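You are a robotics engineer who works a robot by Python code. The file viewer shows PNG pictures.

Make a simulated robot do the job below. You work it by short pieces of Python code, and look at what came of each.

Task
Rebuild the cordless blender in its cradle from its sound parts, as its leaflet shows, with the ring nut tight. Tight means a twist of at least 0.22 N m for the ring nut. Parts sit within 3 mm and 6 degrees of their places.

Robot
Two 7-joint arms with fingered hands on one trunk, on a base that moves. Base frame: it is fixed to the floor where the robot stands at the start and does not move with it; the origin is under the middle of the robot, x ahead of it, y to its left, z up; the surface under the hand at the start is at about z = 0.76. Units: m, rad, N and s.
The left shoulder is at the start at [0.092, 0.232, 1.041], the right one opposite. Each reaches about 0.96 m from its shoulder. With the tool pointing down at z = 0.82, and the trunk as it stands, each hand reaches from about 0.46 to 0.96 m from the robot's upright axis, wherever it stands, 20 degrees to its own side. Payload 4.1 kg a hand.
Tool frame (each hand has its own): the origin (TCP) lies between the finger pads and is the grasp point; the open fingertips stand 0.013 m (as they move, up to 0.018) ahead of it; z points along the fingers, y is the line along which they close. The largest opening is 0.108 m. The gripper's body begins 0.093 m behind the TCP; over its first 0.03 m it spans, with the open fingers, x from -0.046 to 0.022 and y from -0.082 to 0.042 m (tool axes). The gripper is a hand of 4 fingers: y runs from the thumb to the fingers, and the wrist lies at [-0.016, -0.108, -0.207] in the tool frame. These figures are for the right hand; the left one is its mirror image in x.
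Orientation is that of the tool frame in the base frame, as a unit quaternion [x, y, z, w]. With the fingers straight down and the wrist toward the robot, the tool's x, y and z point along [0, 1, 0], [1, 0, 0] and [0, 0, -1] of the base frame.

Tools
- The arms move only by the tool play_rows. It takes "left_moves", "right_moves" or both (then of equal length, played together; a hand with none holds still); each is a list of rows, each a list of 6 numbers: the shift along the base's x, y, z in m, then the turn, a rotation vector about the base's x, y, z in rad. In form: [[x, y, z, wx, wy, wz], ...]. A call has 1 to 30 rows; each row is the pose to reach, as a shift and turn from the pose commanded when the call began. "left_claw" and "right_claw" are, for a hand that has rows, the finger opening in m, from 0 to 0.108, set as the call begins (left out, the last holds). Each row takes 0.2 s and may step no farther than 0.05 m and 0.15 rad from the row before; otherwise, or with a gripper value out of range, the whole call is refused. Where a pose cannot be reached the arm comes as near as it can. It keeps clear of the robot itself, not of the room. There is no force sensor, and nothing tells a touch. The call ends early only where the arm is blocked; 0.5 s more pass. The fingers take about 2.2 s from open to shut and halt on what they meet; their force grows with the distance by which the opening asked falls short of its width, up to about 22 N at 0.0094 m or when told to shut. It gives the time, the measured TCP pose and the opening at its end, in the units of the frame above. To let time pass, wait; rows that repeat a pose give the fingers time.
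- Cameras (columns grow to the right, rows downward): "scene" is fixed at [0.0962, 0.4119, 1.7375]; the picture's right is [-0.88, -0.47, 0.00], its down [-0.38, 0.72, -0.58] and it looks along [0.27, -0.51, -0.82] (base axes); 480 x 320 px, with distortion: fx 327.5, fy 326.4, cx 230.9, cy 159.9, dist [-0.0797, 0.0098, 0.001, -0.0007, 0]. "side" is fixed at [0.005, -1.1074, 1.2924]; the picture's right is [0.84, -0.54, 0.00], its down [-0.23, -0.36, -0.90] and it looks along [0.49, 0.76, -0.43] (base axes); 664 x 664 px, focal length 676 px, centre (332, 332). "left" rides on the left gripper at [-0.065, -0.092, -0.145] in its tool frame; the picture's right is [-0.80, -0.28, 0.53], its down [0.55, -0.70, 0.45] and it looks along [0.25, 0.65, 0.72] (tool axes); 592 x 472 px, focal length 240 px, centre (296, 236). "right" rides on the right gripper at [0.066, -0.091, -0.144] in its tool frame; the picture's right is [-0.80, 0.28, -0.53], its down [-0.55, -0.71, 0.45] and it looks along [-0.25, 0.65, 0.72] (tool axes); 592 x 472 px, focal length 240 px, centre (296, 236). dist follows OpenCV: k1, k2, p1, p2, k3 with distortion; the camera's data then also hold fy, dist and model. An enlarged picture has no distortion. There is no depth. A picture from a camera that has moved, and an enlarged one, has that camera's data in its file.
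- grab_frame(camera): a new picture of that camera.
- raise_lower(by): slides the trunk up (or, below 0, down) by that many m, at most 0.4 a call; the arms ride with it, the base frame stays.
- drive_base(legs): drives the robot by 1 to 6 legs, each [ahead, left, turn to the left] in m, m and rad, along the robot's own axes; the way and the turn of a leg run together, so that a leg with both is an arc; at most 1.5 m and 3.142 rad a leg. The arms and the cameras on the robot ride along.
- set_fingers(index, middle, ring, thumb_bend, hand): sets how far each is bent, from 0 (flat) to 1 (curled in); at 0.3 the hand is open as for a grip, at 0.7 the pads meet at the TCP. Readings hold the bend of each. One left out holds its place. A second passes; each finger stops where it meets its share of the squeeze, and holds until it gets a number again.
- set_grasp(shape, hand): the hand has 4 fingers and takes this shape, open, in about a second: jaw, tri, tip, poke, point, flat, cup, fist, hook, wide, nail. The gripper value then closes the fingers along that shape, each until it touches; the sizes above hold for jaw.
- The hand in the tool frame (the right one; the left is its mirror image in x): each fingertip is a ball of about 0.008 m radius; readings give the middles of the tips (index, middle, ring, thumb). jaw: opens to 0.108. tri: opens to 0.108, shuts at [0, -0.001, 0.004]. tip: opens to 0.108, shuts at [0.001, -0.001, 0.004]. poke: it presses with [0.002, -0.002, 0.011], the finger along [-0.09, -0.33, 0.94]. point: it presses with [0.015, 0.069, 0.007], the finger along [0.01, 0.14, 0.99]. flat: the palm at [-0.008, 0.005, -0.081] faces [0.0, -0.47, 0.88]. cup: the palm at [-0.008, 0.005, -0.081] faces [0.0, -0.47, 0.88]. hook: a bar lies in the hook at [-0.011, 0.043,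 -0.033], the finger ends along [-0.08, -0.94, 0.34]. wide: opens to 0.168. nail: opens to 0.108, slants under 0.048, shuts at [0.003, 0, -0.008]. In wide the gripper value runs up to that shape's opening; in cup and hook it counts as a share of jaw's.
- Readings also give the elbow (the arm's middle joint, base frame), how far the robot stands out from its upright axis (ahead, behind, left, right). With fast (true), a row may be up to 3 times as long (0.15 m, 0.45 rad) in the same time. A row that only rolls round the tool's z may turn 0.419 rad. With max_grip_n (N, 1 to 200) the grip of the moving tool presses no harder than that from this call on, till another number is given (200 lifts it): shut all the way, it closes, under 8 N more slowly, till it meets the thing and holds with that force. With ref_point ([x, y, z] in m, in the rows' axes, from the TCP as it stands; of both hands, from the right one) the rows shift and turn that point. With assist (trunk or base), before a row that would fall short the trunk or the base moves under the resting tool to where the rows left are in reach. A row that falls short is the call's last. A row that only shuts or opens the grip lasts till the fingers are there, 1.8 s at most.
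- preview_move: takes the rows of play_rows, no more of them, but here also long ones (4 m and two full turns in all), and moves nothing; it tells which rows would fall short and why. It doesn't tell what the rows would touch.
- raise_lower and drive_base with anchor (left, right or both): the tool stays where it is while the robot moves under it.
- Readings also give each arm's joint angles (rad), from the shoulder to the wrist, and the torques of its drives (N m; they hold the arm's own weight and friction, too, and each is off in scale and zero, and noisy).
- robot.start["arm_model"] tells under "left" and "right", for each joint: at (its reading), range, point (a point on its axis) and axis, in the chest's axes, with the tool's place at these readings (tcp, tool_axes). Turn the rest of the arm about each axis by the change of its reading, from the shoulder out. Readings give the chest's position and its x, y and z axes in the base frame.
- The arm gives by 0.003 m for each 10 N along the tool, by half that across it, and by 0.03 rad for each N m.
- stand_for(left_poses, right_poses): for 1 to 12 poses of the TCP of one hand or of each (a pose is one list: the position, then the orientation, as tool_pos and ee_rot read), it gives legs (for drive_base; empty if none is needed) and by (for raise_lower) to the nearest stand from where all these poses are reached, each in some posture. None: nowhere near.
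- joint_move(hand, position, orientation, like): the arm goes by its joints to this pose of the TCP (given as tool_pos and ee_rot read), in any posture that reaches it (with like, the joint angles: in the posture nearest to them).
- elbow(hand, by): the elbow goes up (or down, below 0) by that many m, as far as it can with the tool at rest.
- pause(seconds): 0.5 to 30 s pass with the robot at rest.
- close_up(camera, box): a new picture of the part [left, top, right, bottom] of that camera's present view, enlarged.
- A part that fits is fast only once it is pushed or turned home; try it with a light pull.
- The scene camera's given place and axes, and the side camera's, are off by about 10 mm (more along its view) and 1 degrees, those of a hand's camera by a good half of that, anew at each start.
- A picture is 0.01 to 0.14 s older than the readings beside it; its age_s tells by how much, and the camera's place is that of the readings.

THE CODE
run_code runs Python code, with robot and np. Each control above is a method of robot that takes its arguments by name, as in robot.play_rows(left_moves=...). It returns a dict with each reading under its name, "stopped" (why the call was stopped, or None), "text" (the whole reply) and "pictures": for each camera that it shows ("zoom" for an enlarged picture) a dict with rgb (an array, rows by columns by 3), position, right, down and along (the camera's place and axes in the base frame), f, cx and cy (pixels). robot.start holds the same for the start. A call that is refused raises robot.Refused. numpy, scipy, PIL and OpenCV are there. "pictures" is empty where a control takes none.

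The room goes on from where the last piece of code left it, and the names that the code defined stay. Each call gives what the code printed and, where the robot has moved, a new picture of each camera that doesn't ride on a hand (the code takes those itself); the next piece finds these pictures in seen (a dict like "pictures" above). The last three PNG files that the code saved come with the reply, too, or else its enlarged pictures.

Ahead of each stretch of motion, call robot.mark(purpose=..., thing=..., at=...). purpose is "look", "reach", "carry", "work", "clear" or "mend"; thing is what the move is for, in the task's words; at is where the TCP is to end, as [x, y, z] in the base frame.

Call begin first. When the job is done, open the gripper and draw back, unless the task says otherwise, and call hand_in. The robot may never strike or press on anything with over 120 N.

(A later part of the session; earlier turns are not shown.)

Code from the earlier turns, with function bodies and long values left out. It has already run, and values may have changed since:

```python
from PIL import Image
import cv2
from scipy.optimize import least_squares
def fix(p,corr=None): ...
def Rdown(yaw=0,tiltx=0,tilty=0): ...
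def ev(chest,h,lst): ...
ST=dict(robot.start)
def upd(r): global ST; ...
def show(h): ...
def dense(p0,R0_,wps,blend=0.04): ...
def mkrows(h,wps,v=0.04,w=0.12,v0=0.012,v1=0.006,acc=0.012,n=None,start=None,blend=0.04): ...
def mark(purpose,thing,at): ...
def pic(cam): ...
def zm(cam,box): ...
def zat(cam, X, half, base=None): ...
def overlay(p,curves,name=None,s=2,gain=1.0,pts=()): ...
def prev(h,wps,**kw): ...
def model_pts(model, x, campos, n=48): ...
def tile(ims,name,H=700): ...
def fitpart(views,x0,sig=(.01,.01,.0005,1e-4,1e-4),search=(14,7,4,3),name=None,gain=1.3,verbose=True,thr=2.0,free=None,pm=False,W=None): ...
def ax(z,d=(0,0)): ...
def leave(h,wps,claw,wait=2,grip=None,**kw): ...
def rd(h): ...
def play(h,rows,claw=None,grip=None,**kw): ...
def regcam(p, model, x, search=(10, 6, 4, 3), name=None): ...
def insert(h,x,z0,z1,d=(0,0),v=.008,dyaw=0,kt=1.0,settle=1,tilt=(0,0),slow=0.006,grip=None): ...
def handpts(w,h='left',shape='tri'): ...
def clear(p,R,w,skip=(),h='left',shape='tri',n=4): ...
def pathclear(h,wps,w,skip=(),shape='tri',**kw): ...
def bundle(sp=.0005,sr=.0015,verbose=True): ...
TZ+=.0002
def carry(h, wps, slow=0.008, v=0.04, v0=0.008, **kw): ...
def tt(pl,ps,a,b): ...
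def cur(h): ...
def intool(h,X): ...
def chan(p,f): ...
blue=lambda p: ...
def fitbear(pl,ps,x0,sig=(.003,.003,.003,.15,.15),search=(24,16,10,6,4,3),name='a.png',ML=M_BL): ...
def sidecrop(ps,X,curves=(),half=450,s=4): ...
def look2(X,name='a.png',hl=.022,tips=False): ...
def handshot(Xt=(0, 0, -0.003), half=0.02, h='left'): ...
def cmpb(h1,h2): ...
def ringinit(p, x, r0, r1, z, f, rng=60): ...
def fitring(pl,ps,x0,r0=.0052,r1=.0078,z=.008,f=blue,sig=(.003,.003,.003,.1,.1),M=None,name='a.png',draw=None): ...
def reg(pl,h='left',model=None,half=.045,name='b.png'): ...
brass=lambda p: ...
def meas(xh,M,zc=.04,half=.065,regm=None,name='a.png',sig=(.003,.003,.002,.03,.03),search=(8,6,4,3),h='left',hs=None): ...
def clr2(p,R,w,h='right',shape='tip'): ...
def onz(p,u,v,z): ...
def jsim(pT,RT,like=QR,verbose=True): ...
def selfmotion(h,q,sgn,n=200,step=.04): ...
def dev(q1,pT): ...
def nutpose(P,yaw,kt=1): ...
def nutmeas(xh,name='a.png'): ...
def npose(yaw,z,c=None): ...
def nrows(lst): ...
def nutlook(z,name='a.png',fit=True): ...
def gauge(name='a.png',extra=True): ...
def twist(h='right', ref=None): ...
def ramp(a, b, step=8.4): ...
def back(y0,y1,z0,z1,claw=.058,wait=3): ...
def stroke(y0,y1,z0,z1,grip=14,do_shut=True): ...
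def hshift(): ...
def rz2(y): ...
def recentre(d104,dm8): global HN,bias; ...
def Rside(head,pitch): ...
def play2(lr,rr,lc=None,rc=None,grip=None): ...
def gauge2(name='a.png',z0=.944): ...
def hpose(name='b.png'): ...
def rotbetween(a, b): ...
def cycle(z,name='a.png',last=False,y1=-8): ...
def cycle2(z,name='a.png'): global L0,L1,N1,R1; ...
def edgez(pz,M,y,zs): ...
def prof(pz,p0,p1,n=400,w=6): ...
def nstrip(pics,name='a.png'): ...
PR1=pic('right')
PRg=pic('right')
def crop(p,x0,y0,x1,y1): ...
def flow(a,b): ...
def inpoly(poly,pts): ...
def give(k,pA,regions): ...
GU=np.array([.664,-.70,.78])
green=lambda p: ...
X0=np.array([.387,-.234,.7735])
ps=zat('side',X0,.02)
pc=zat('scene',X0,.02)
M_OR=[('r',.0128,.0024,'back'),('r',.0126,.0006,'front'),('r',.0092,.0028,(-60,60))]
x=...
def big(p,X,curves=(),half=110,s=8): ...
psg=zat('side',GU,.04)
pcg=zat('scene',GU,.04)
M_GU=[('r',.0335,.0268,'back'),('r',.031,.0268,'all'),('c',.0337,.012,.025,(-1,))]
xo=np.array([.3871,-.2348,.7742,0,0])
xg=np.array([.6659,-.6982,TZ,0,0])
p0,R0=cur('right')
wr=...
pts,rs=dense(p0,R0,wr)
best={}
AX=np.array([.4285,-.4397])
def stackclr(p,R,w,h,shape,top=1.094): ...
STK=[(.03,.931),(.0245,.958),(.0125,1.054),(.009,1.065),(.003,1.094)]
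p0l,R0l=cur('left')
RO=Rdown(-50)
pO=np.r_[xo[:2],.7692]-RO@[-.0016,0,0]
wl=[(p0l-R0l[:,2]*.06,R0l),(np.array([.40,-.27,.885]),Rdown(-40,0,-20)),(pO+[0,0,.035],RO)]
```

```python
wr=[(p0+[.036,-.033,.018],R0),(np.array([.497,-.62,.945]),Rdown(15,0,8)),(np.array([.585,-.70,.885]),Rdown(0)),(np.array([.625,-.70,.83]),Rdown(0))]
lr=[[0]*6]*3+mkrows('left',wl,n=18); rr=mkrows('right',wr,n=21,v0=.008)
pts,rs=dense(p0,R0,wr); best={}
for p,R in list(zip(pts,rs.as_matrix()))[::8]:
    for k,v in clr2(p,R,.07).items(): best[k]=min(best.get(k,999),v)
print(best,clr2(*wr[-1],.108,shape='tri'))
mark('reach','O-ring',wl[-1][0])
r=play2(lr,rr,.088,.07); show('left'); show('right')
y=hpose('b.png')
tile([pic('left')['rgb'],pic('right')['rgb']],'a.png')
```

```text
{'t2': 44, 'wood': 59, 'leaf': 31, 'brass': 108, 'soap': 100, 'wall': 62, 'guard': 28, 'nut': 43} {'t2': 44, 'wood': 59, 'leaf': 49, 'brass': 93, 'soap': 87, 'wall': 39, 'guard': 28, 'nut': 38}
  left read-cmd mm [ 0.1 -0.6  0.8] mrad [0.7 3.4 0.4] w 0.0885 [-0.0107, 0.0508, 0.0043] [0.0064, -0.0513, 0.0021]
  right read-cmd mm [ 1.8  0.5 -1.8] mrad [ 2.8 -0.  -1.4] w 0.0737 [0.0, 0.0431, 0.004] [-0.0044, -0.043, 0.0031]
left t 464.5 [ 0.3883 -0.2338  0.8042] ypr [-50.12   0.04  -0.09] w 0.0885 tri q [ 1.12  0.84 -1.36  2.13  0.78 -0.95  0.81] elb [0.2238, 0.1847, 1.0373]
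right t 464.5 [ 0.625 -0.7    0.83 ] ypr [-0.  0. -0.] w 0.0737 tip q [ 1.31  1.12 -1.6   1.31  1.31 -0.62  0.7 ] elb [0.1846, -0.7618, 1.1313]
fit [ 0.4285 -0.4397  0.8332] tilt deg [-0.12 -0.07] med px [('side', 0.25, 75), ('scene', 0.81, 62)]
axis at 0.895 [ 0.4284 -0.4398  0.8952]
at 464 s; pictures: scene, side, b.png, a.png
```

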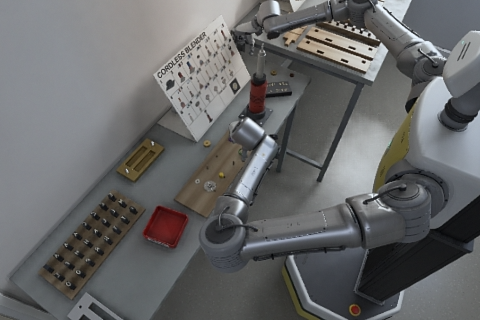

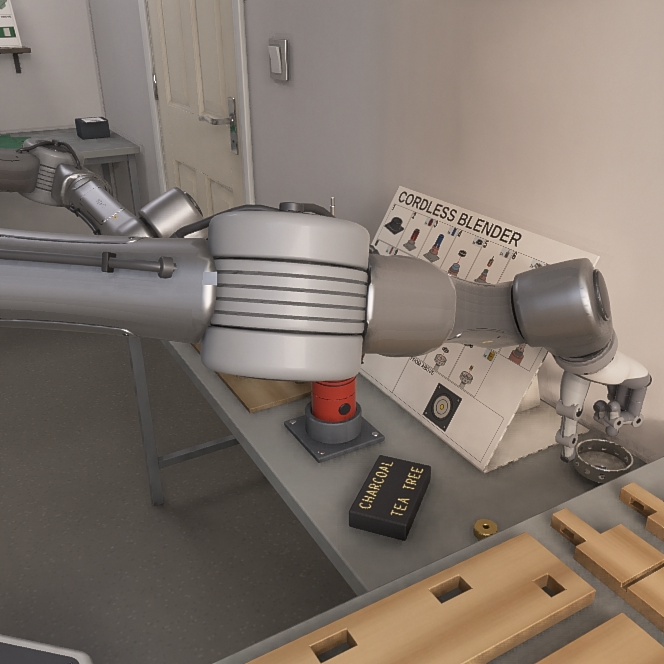

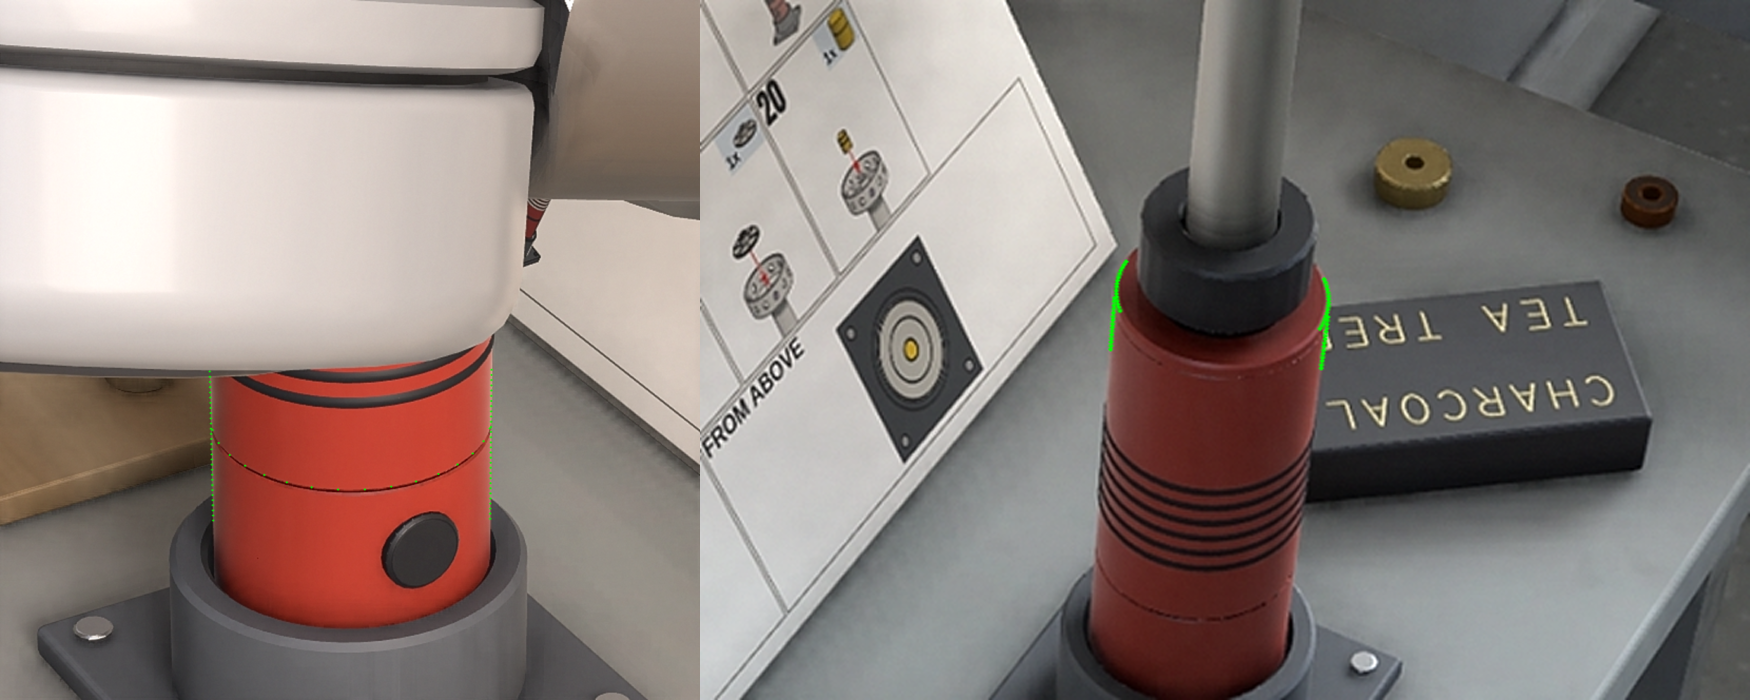

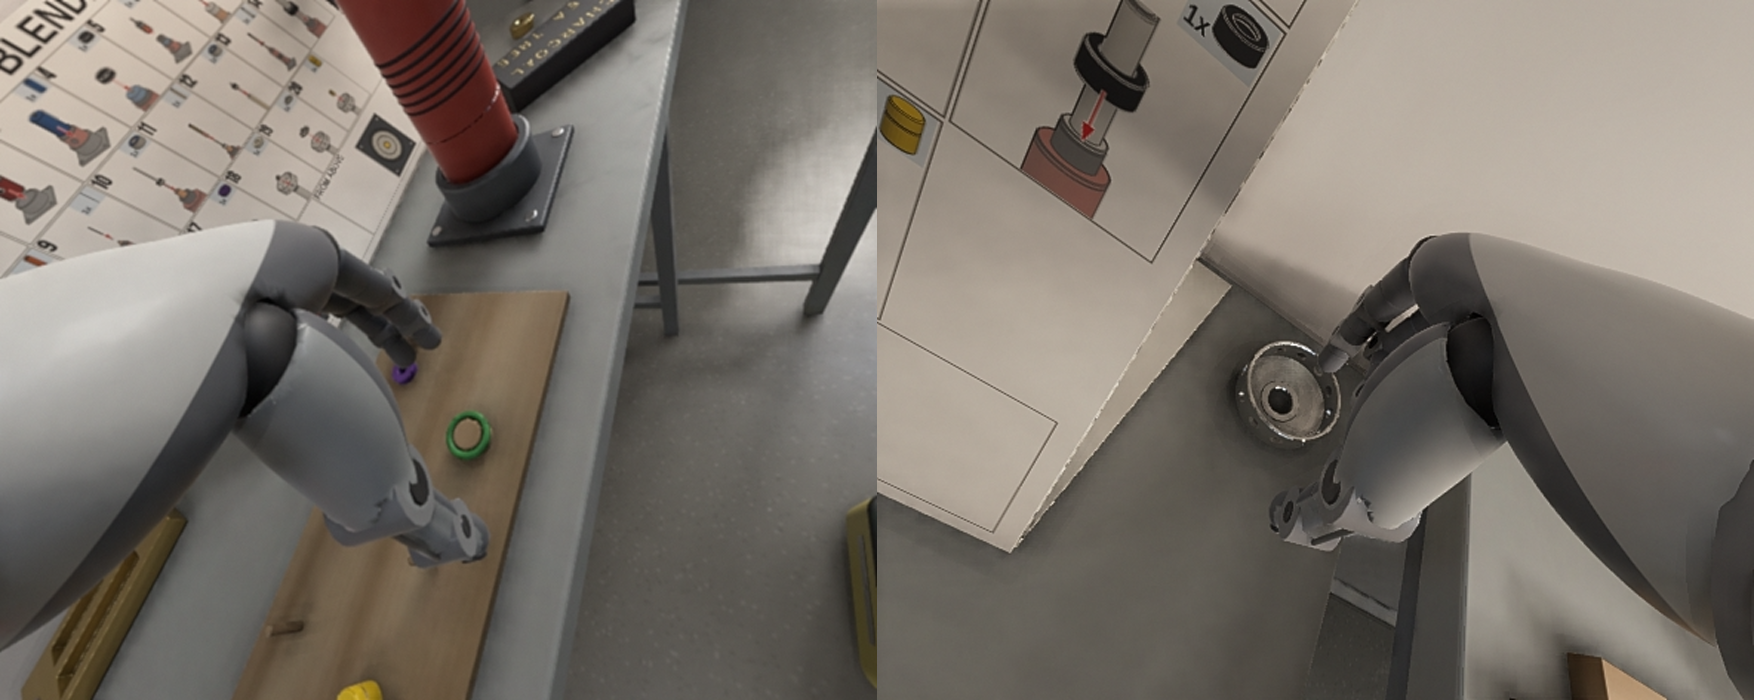

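```python
pr=zat('right',xg[:3]+[0,0,.015],.045); psg2=zat('side',GU,.04)
M_GU=[('r',.0335,.0264,'back'),('r',.0313,.027,'all')]
xg2=fitpart([(psg,M_GU+[('c',.0337,.012,.025,(-1,))]),(pr,M_GU+[('c',.0337,.012,.025,(-1,))])],xg,sig=(.004,.004,.0003,1e-4,1e-4),search=(14,8,5,3),free=(.001,.001),pm=True)
Image.fromarray(overlay(pr,[model_pts(M_GU,xg2,fix(pr)['position'])[0]],s=2.5)).save('a.png')
Image.fromarray(overlay(psg,[model_pts(M_GU,xg2,fix(psg)['position'])[0]],s=2)).save('b.png')
pf=pic('right'); q=fix(pf); 
for uv in ((1232-877,282),(1318-877,347)): print(onz(q,np.array(uv)*472/700,TZ))
```

```text
fit [ 0.6646 -0.6984  0.7618] tilt deg [-0. -0.] med px [('side', 1.81, 82), ('right', 0.97, 76)]
[('r', 0.0341, 0.0262, 'back'), ('r', 0.032, 0.0265, 'all'), ('c', 0.0332, 0.012, 0.025, (-1,))]
Traceback (most recent call last):
  File "code206", line 7, in <module>
    for uv in ((1232-877,282),(1318-877,347)): print(onz(q,np.array(uv)*472/700,TZ))
                                                     ~~~^^^^^^^^^^^^^^^^^^^^^^^^^^^
TypeError: onz() missing 1 required positional argument: 'z'
at 464 s; pictures: a.png, b.png
```

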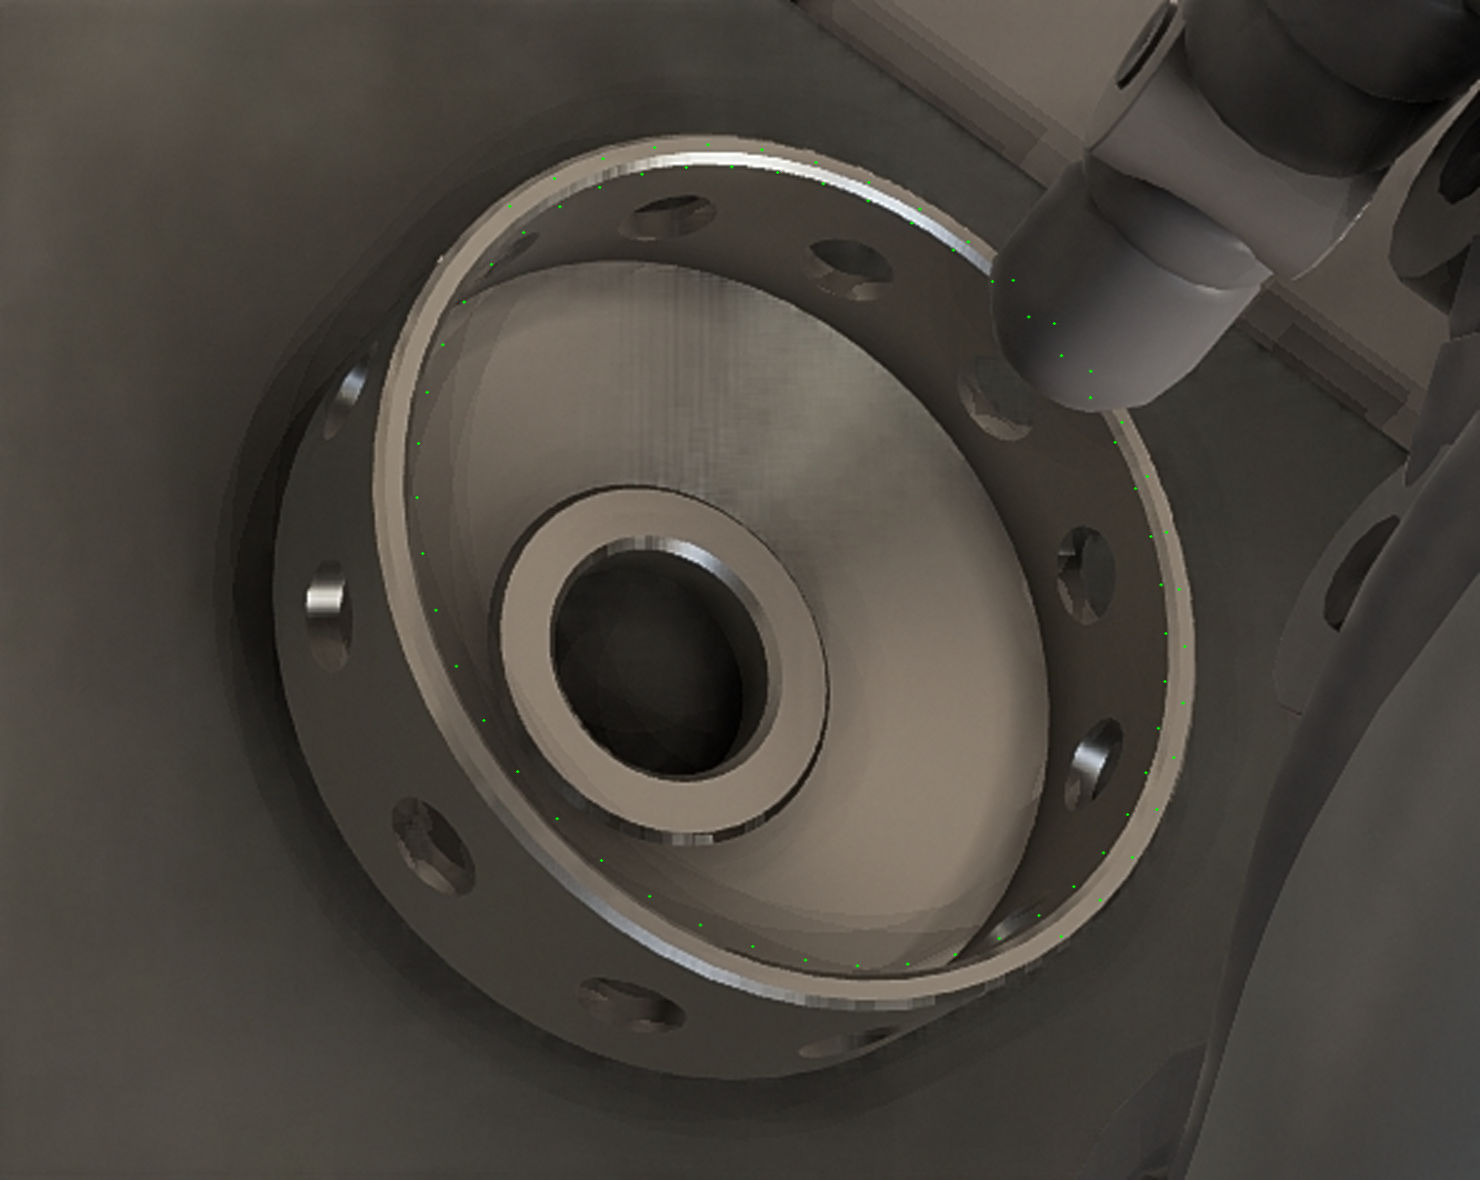

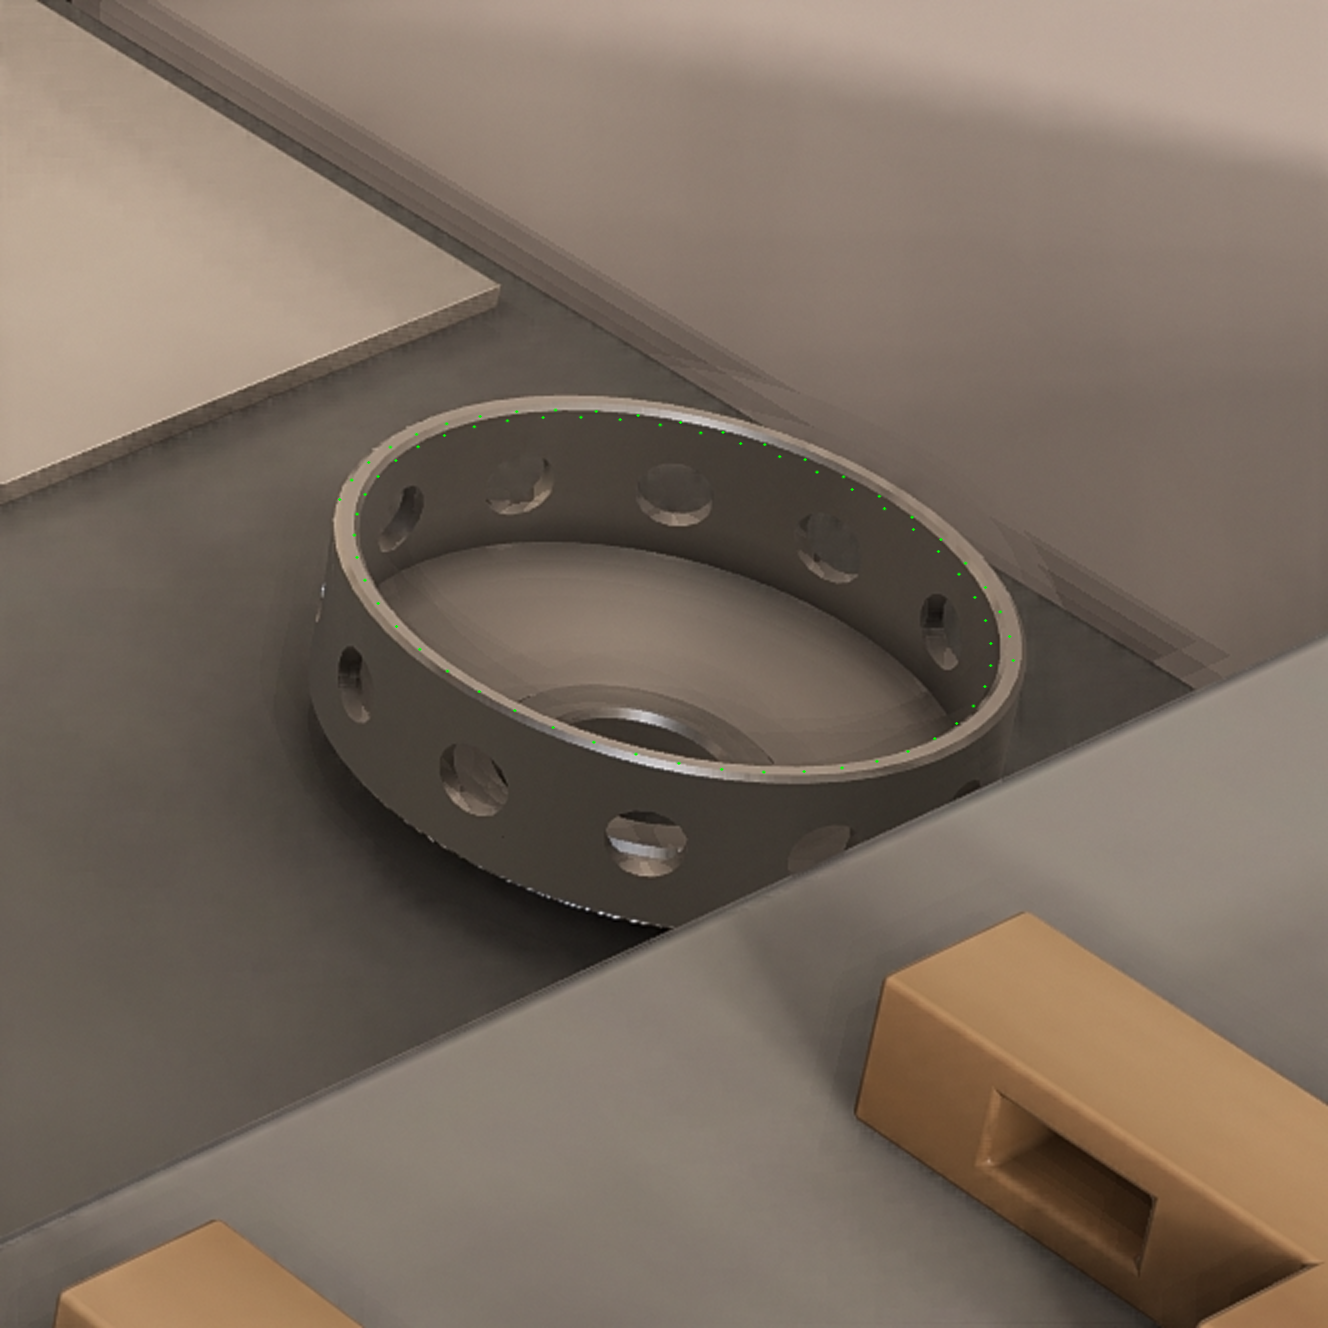

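```python
PT={'rimo':[(pr,2.5,[(373,480),(395,345),(520,190),(700,135),(860,172),(985,243),(1150,470),(1195,650),(1160,830)]),(psg,2,[(334,520),(400,432),(570,396),(760,420),(930,505),(1022,640)])],
'rimi':[(pr,2.5,[(404,480),(440,668),(560,850),(720,955),(870,978),(1060,915)]),(psg,2,[(356,540),(420,640),(560,722),(780,768),(930,742)])],
'wallb':[(pr,2.5,[(274,580),(300,740),(400,910),(560,1035),(735,1078),(880,1040)]),(psg,2,[(325,750),(430,838),(560,900),(660,926)])],
'floor':[(pr,2.5,[(480,290),(610,261),(780,305),(930,425),(1020,570),(1049,720),(1020,870)]),(psg,2,[(400,572),(550,542),(720,572),(850,630),(935,705)])],
'hubo':[(pr,2.5,[(501,630),(530,535),(635,488),(750,530),(826,680),(800,780),(690,832),(570,775)])],
'hubi':[(pr,2.5,[(551,640),(570,572),(645,536),(730,570),(783,680),(755,755),(685,782),(590,735)])],
'boreb':[(pr,2.5,[(700,598),(730,640),(743,690),(730,745)])]}
keys=list(PT)
def resg(v):
    out=[]
    for i,k in enumerate(keys):
        r_,z_=v[2+2*i:4+2*i]
        for p_,s_,pts_ in PT[k]:
            q=fix(p_)
            if p_ is pr: q=dict(q); q['position']=q['position']+v[-3:]
            for u,w in pts_:
                X=onz(q,u/s_,w/s_,TZ+z_); out.append((np.linalg.norm(X[:2]-v[:2])-r_)/.0002)
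    out+=[v[2+2*6+1]/.0002,(v[2+2*6]-(v[2+2*5]-.0007))/.0003,(v[2+2*4+1]-v[2+2*5+1])/.0001,(v[3]-v[5])/.0001]+list(v[-3:]/.001)
    return np.array(out)
s=least_squares(resg,np.r_[.665,-.698,.0345,.027,.0325,.027,.035,.009,.0325,.012,.014,.008,.0098,.008,.009,0,0,0,0],x_scale=1e-3,loss='soft_l1')
print(s.x[:2],s.x[-3:]*1e3,np.abs(s.fun).mean()); print({k:np.round(s.x[2+2*i:4+2*i]*1e3,1).tolist() for i,k in enumerate(keys)})
q=fix(pr); print(onz(q,850/2.5,40/2.5,TZ),onz(q,1400/2.5,450/2.5,TZ)); q=fix(psg); print(onz(q,600/2,340/2,TZ),onz(q,1150/2,665/2,TZ))
```

```text
[ 0.6632 -0.6953] [-0.5945  5.1274  1.135 ] 0.9478543417896412
{'rimo': [33.9, 28.1], 'rimi': [31.8, 28.1], 'wallb': [33.5, 8.4], 'floor': [32.0, 9.8], 'hubo': [14.2, 4.9], 'hubi': [10.1, 4.9], 'boreb': [9.1, 0.0]}
[ 0.7326 -0.6946  0.7619] [ 0.7278 -0.7616  0.7619]
[ 0.7313 -0.6363  0.7619] [ 0.7298 -0.7097  0.7619]
at 464 s; pictures: none, as the robot has not moved
```

```python
def ray2(q,u,v): d=q['along']+q['right']*(u-q['cx'])/q['f']+q['down']*(v-q['cy'])/q['f']; return q['position'][:2],d[:2]/np.linalg.norm(d[:2])
pS=pic('side'); z1=zm('side',[200,0,330,130])
tile([z1['rgb'],cv2.resize(PRg['rgb'][0:130,200:330],(664,664),interpolation=cv2.INTER_CUBIC),cv2.resize(PR1['rgb'][0:130,310:440],(664,664),interpolation=cv2.INTER_CUBIC),zm('scene',[0,200,180,320])['rgb']],'a.png')
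for yw in (0,20,35,45,55):
    print(yw,ev(np.array(ST['chest position']),'right',[(np.array([.664,-.70,.783]),Rdown(yw))]),clr2(np.array([.664,-.70,.783]),Rdown(yw),.08,shape='tri'))
```

```text
0 0.89 {'t2': 37, 'wood': 54, 'leaf': 38, 'brass': 121, 'soap': 114, 'wall': 14, 'guard': 6, 'nut': 41}
20 0.63 {'t2': 37, 'wood': 43, 'leaf': 31, 'brass': 128, 'soap': 128, 'wall': 15, 'guard': 6, 'nut': 51}
35   X  {'t2': 23, 'wood': 36, 'leaf': 18, 'brass': 137, 'soap': 138, 'wall': 21, 'guard': 6, 'nut': 63}
45   X  {'t2': 15, 'wood': 33, 'leaf': 11, 'brass': 146, 'soap': 145, 'wall': 27, 'guard': 6, 'nut': 72}
55   X  {'t2': 9, 'wood': 28, 'leaf': 6, 'brass': 155, 'soap': 155, 'wall': 35, 'guard': 6, 'nut': 82}
at 464 s; pictures: a.png
```

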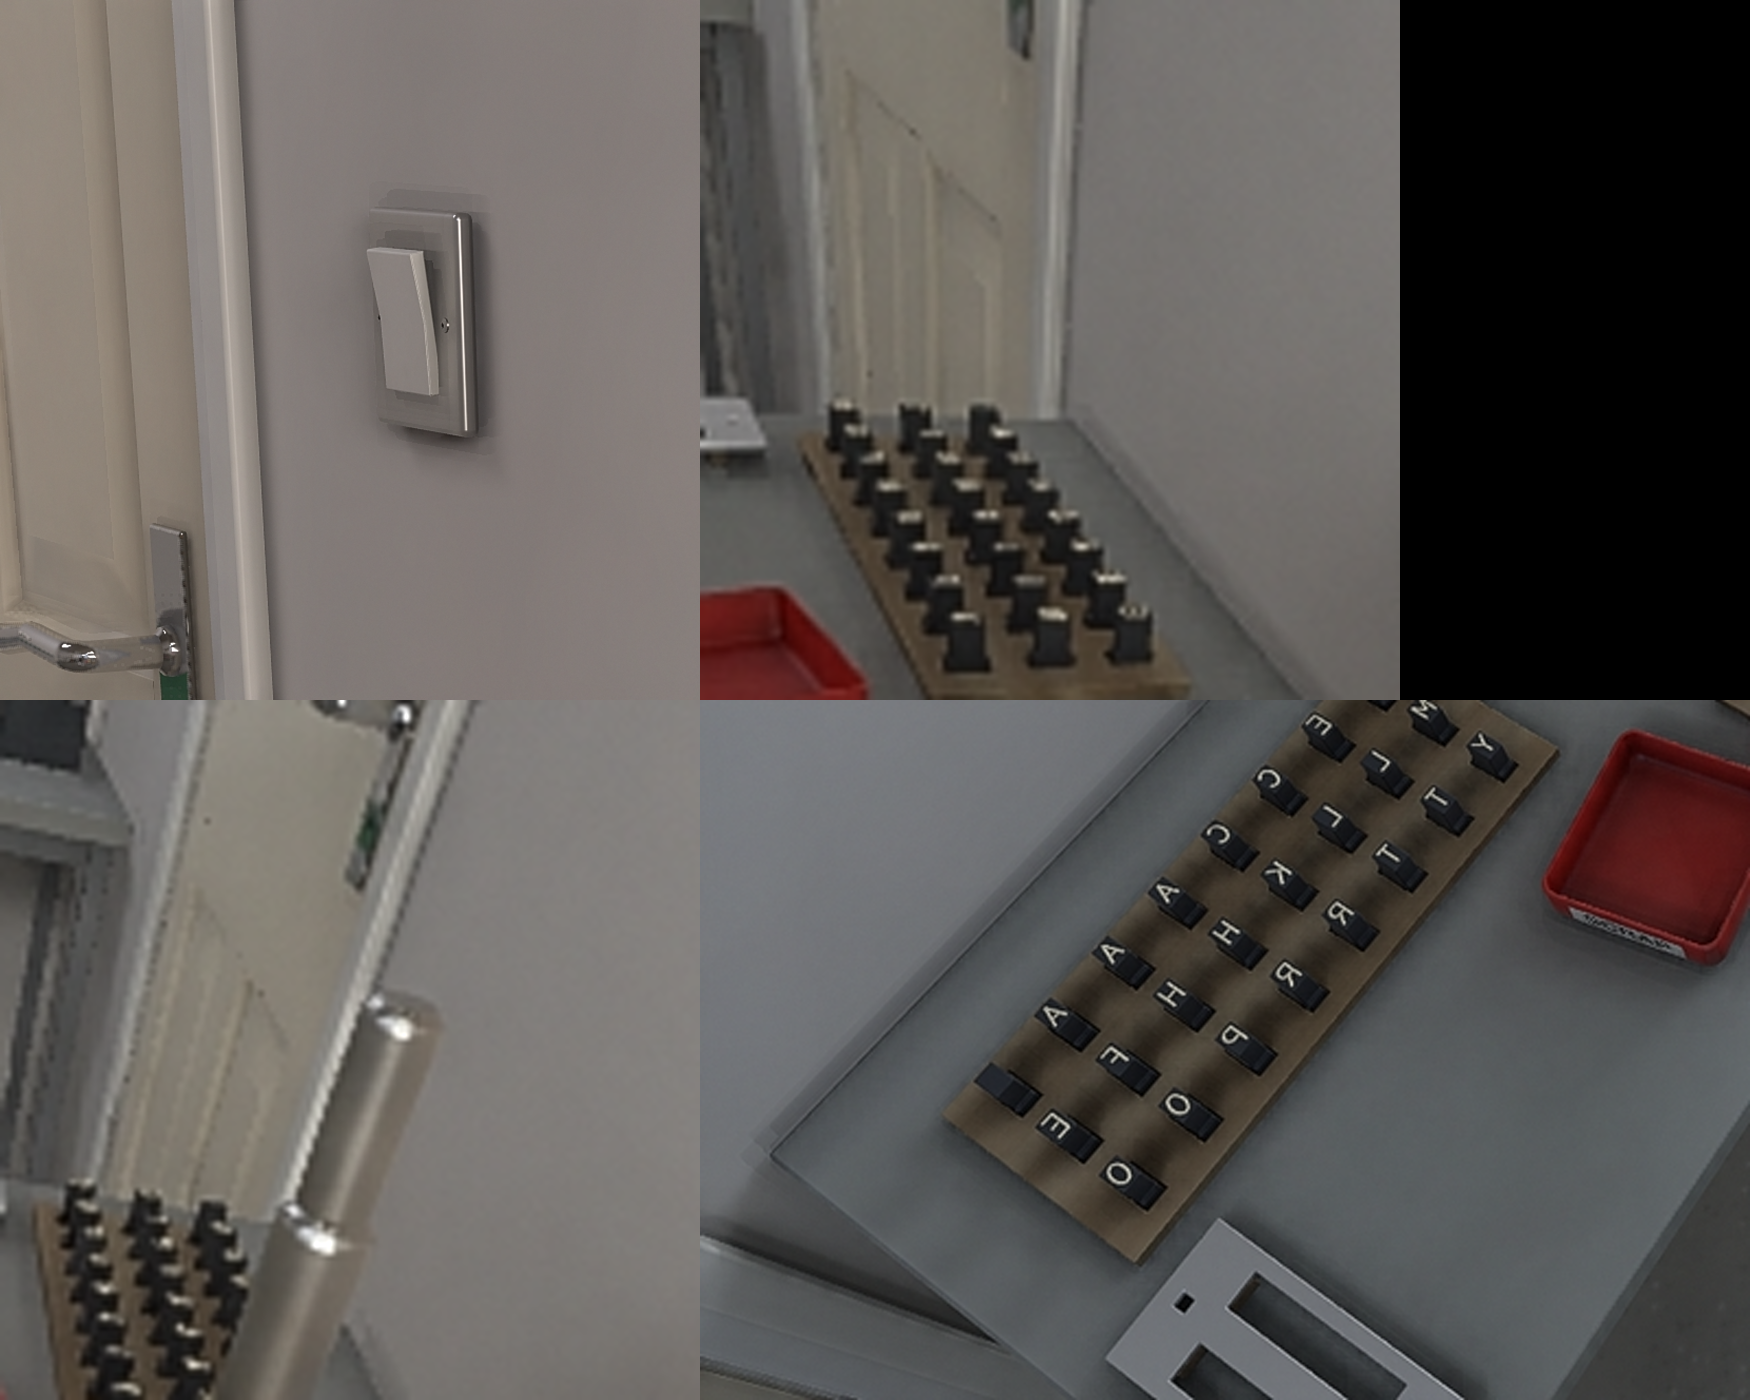

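```python
def resg2(v):
    out=[]
    for i,k in enumerate(keys):
        r_,z_=v[2+2*i:4+2*i]
        for p_,s_,pts_ in PT[k][:1]:
            q=fix(p_)
            for u,w in pts_:
                X=onz(q,u/s_,w/s_,TZ+z_); out.append((np.linalg.norm(X[:2]-v[:2])-r_)/.0002)
    out+=[v[2+2*6+1]/.0001,(v[2+2*6]-(v[2+2*5]-.0008))/.0005,(v[2+2*4+1]-v[2+2*5+1])/.0001,(v[3]-v[5])/.0001]
    return np.array(out)
s=least_squares(resg2,np.r_[.665,-.698,.0345,.027,.0325,.027,.035,.009,.0325,.012,.014,.008,.0098,.008,.009,0],x_scale=1e-3,loss='soft_l1')
print(s.x[:2],np.abs(s.fun).mean()); print({k:np.round(s.x[2+2*i:4+2*i]*1e3,1).tolist() for i,k in enumerate(keys)})
xg=np.r_[s.x[:2],TZ,0,0]; GG={k:s.x[2+2*i:4+2*i] for i,k in enumerate(keys)}
M_G=[('r',*GG['rimo'],'back'),('r',*GG['rimi'],(-70,70)),('r',*GG['wallb'],(-75,75)),('r',*GG['hubo'],(-150,150)),('r',*GG['hubi'],'all'),('r',*GG['floor'],(115,245))]
Image.fromarray(overlay(pr,[model_pts(M_G,xg,fix(pr)['position'])[0]],s=2)).save('a.png')
Image.fromarray(overlay(psg,[model_pts(M_G,xg,fix(psg)['position'])[0]],s=2)).save('b.png')
mark('reach','O-ring',pO)
r=upd(robot.set_grasp(shape='nail',hand='left')); show('left')
r=upd(robot.set_grasp(shape='tri',hand='right')); show('right')
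```

```text
[ 0.6633 -0.7002] 0.630150278958604
{'rimo': [33.8, 27.7], 'rimi': [31.7, 27.7], 'wallb': [33.4, 8.6], 'floor': [32.2, 8.9], 'hubo': [14.1, 4.6], 'hubi': [10.1, 4.6], 'boreb': [9.0, 0.0]}
left t 465.4 [ 0.3883 -0.2338  0.8042] ypr [-50.12   0.04  -0.09] w 0.1048 nail q [ 1.12  0.84 -1.36  2.13  0.79 -0.95  0.81] elb [0.2238, 0.1847, 1.0373]
right t 466.3 [ 0.625 -0.7    0.83 ] ypr [-0.  0. -0.] w 0.1032 tri q [ 1.31  1.12 -1.6   1.31  1.3  -0.62  0.7 ] elb [0.186, -0.761, 1.1348]
at 466 s; pictures: scene, side, a.png, b.png
```

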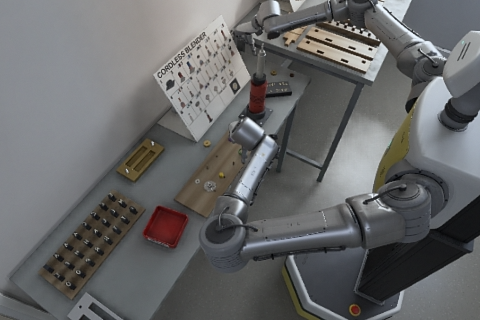

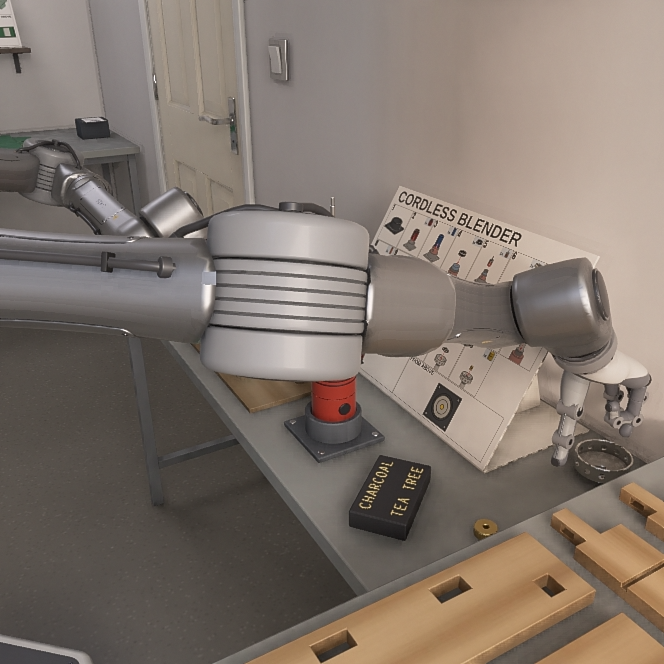

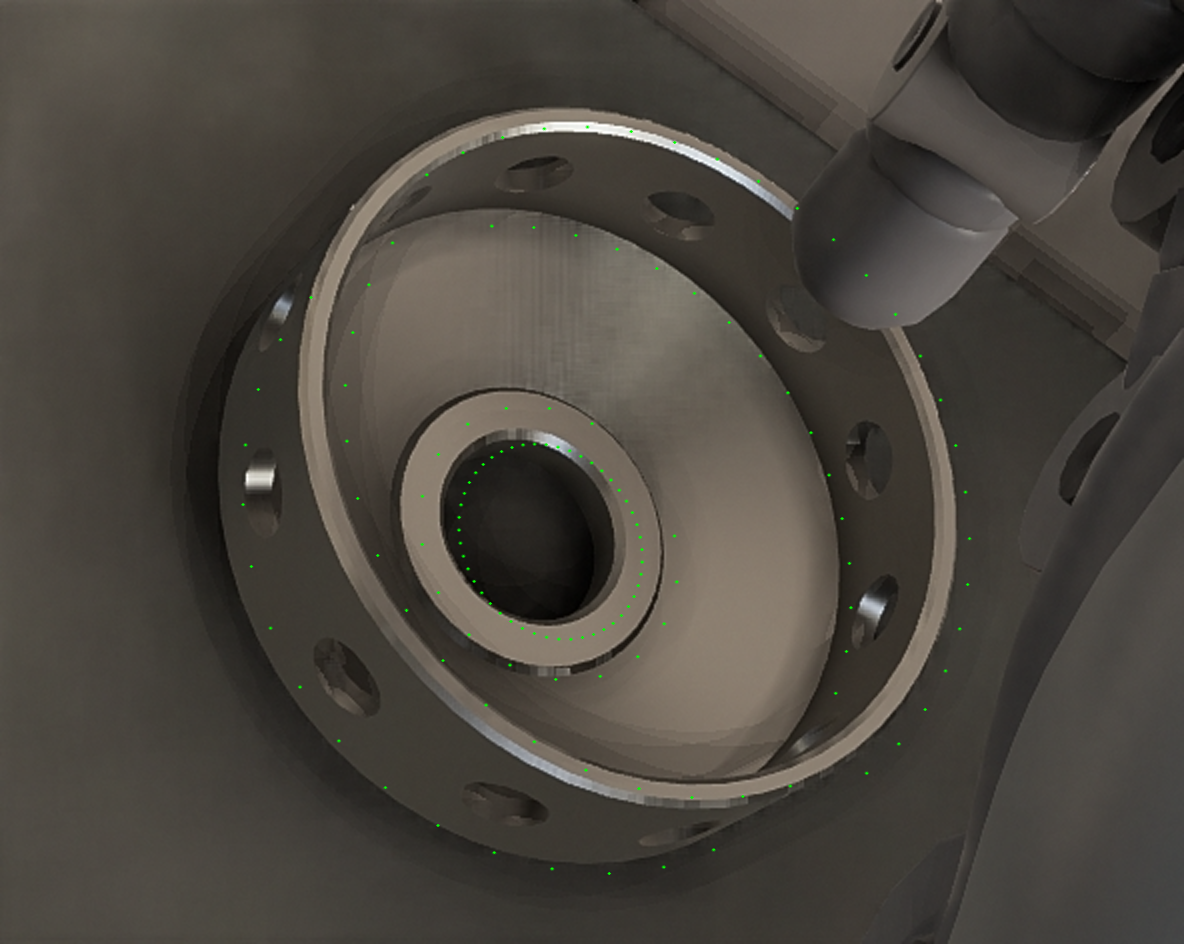

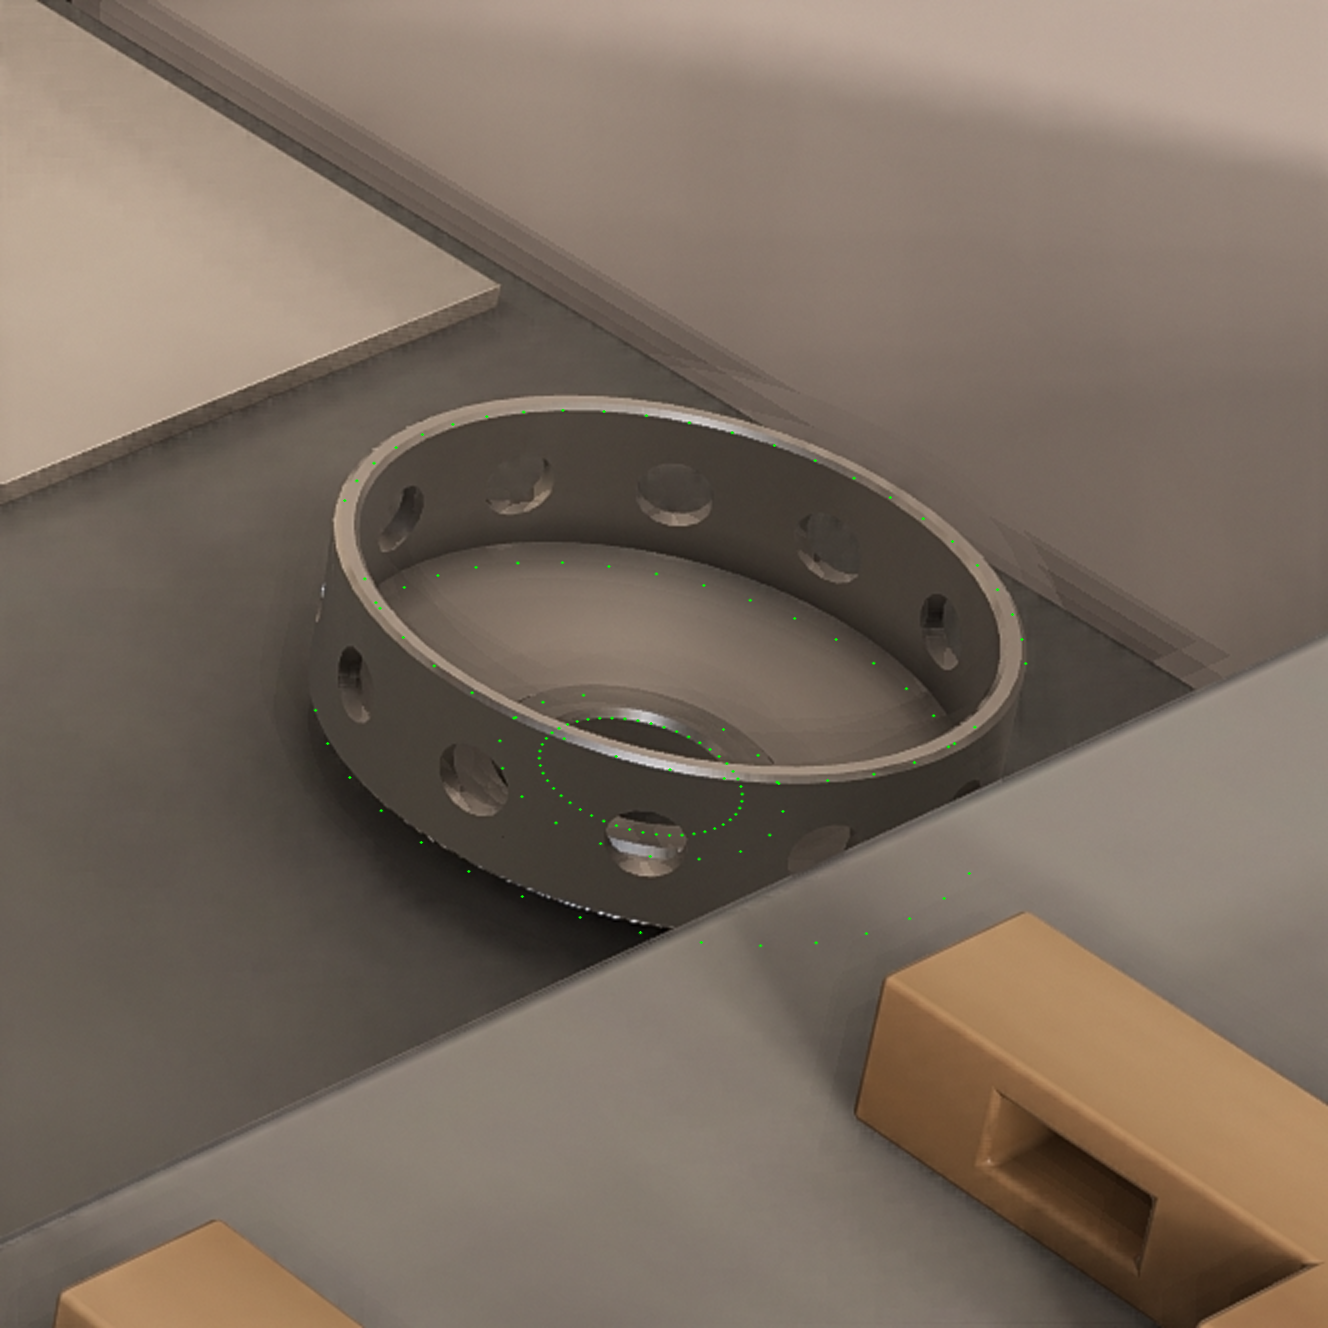

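```python
def onq(q,u,v,z):
    d=q['along']+q['right']*(u-q['cx'])/q['f']+q['down']*(v-q['cy'])/q['f']; return q['position']+d*(z-q['position'][2])/d[2]
def resg(v):
    out=[]
    for i,k in enumerate(keys):
        r_,z_=v[2+2*i:4+2*i]
        for p_,s_,pts_ in PT[k]:
            q=dict(fix(p_))
            if p_ is pr: q['position']=q['position']+v[-3:]
            for u,w in pts_:
                X=onq(q,u/s_,w/s_,TZ+z_); out.append((np.linalg.norm(X[:2]-v[:2])-r_)/.0002)
    out+=[v[2+2*6+1]/.0002,(v[2+2*6]-(v[2+2*5]-.0008))/.0005,(v[2+2*4+1]-v[2+2*5+1])/.0001,(v[3]-v[5])/.0001]+list(v[-3:]/.001)
    return np.array(out)
s=least_squares(resg,np.r_[.665,-.698,.0345,.027,.0325,.027,.035,.009,.0325,.012,.014,.008,.0098,.008,.009,0,0,0,0],x_scale=1e-3,loss='soft_l1')
print(s.x[:2],s.x[-3:]*1e3,np.abs(s.fun).mean()); print({k:np.round(s.x[2+2*i:4+2*i]*1e3,1).tolist() for i,k in enumerate(keys)})
xg=np.r_[s.x[:2]-s.x[-3:-1],TZ-s.x[-1],0,0]; GG={k:s.x[2+2*i:4+2*i] for i,k in enumerate(keys)}
M_G=[('r',*GG['rimo'],'back'),('r',*GG['rimi'],(-70,70)),('r',*GG['wallb'],(-75,75)),('r',*GG['hubo'],(-150,150)),('r',*GG['hubi'],'all'),('r',*GG['floor'],(115,245))]
Image.fromarray(overlay(pr,[model_pts(M_G,xg,fix(pr)['position'])[0]],s=2)).save('a.png')
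q=fix(pr); print(onq(q,850/2.5,40/2.5,TZ),onq(q,1400/2.5,450/2.5,TZ)); q=fix(psg); print(onq(q,600/2,340/2,TZ),onq(q,1150/2,665/2,TZ))
pl=zat('left',xo[:3],.022); Image.fromarray(overlay(pl,[model_pts(M_OR,xo,fix(pl)['position'])[0]],s=2)).save('b.png')
```

```text
[ 0.6654 -0.6984] [ 1.6343 -0.4684  0.0666] 0.8092829122943286
{'rimo': [34.0, 27.8], 'rimi': [32.0, 27.8], 'wallb': [33.6, 8.1], 'floor': [32.1, 9.5], 'hubo': [14.2, 4.7], 'hubi': [10.2, 4.7], 'boreb': [9.1, 0.0]}
[ 0.7337 -0.692   0.7619] [ 0.7296 -0.7598  0.7619]
[ 0.7335 -0.6403  0.7619] [ 0.7319 -0.7134  0.7619]
at 466 s; pictures: a.png, b.png
```

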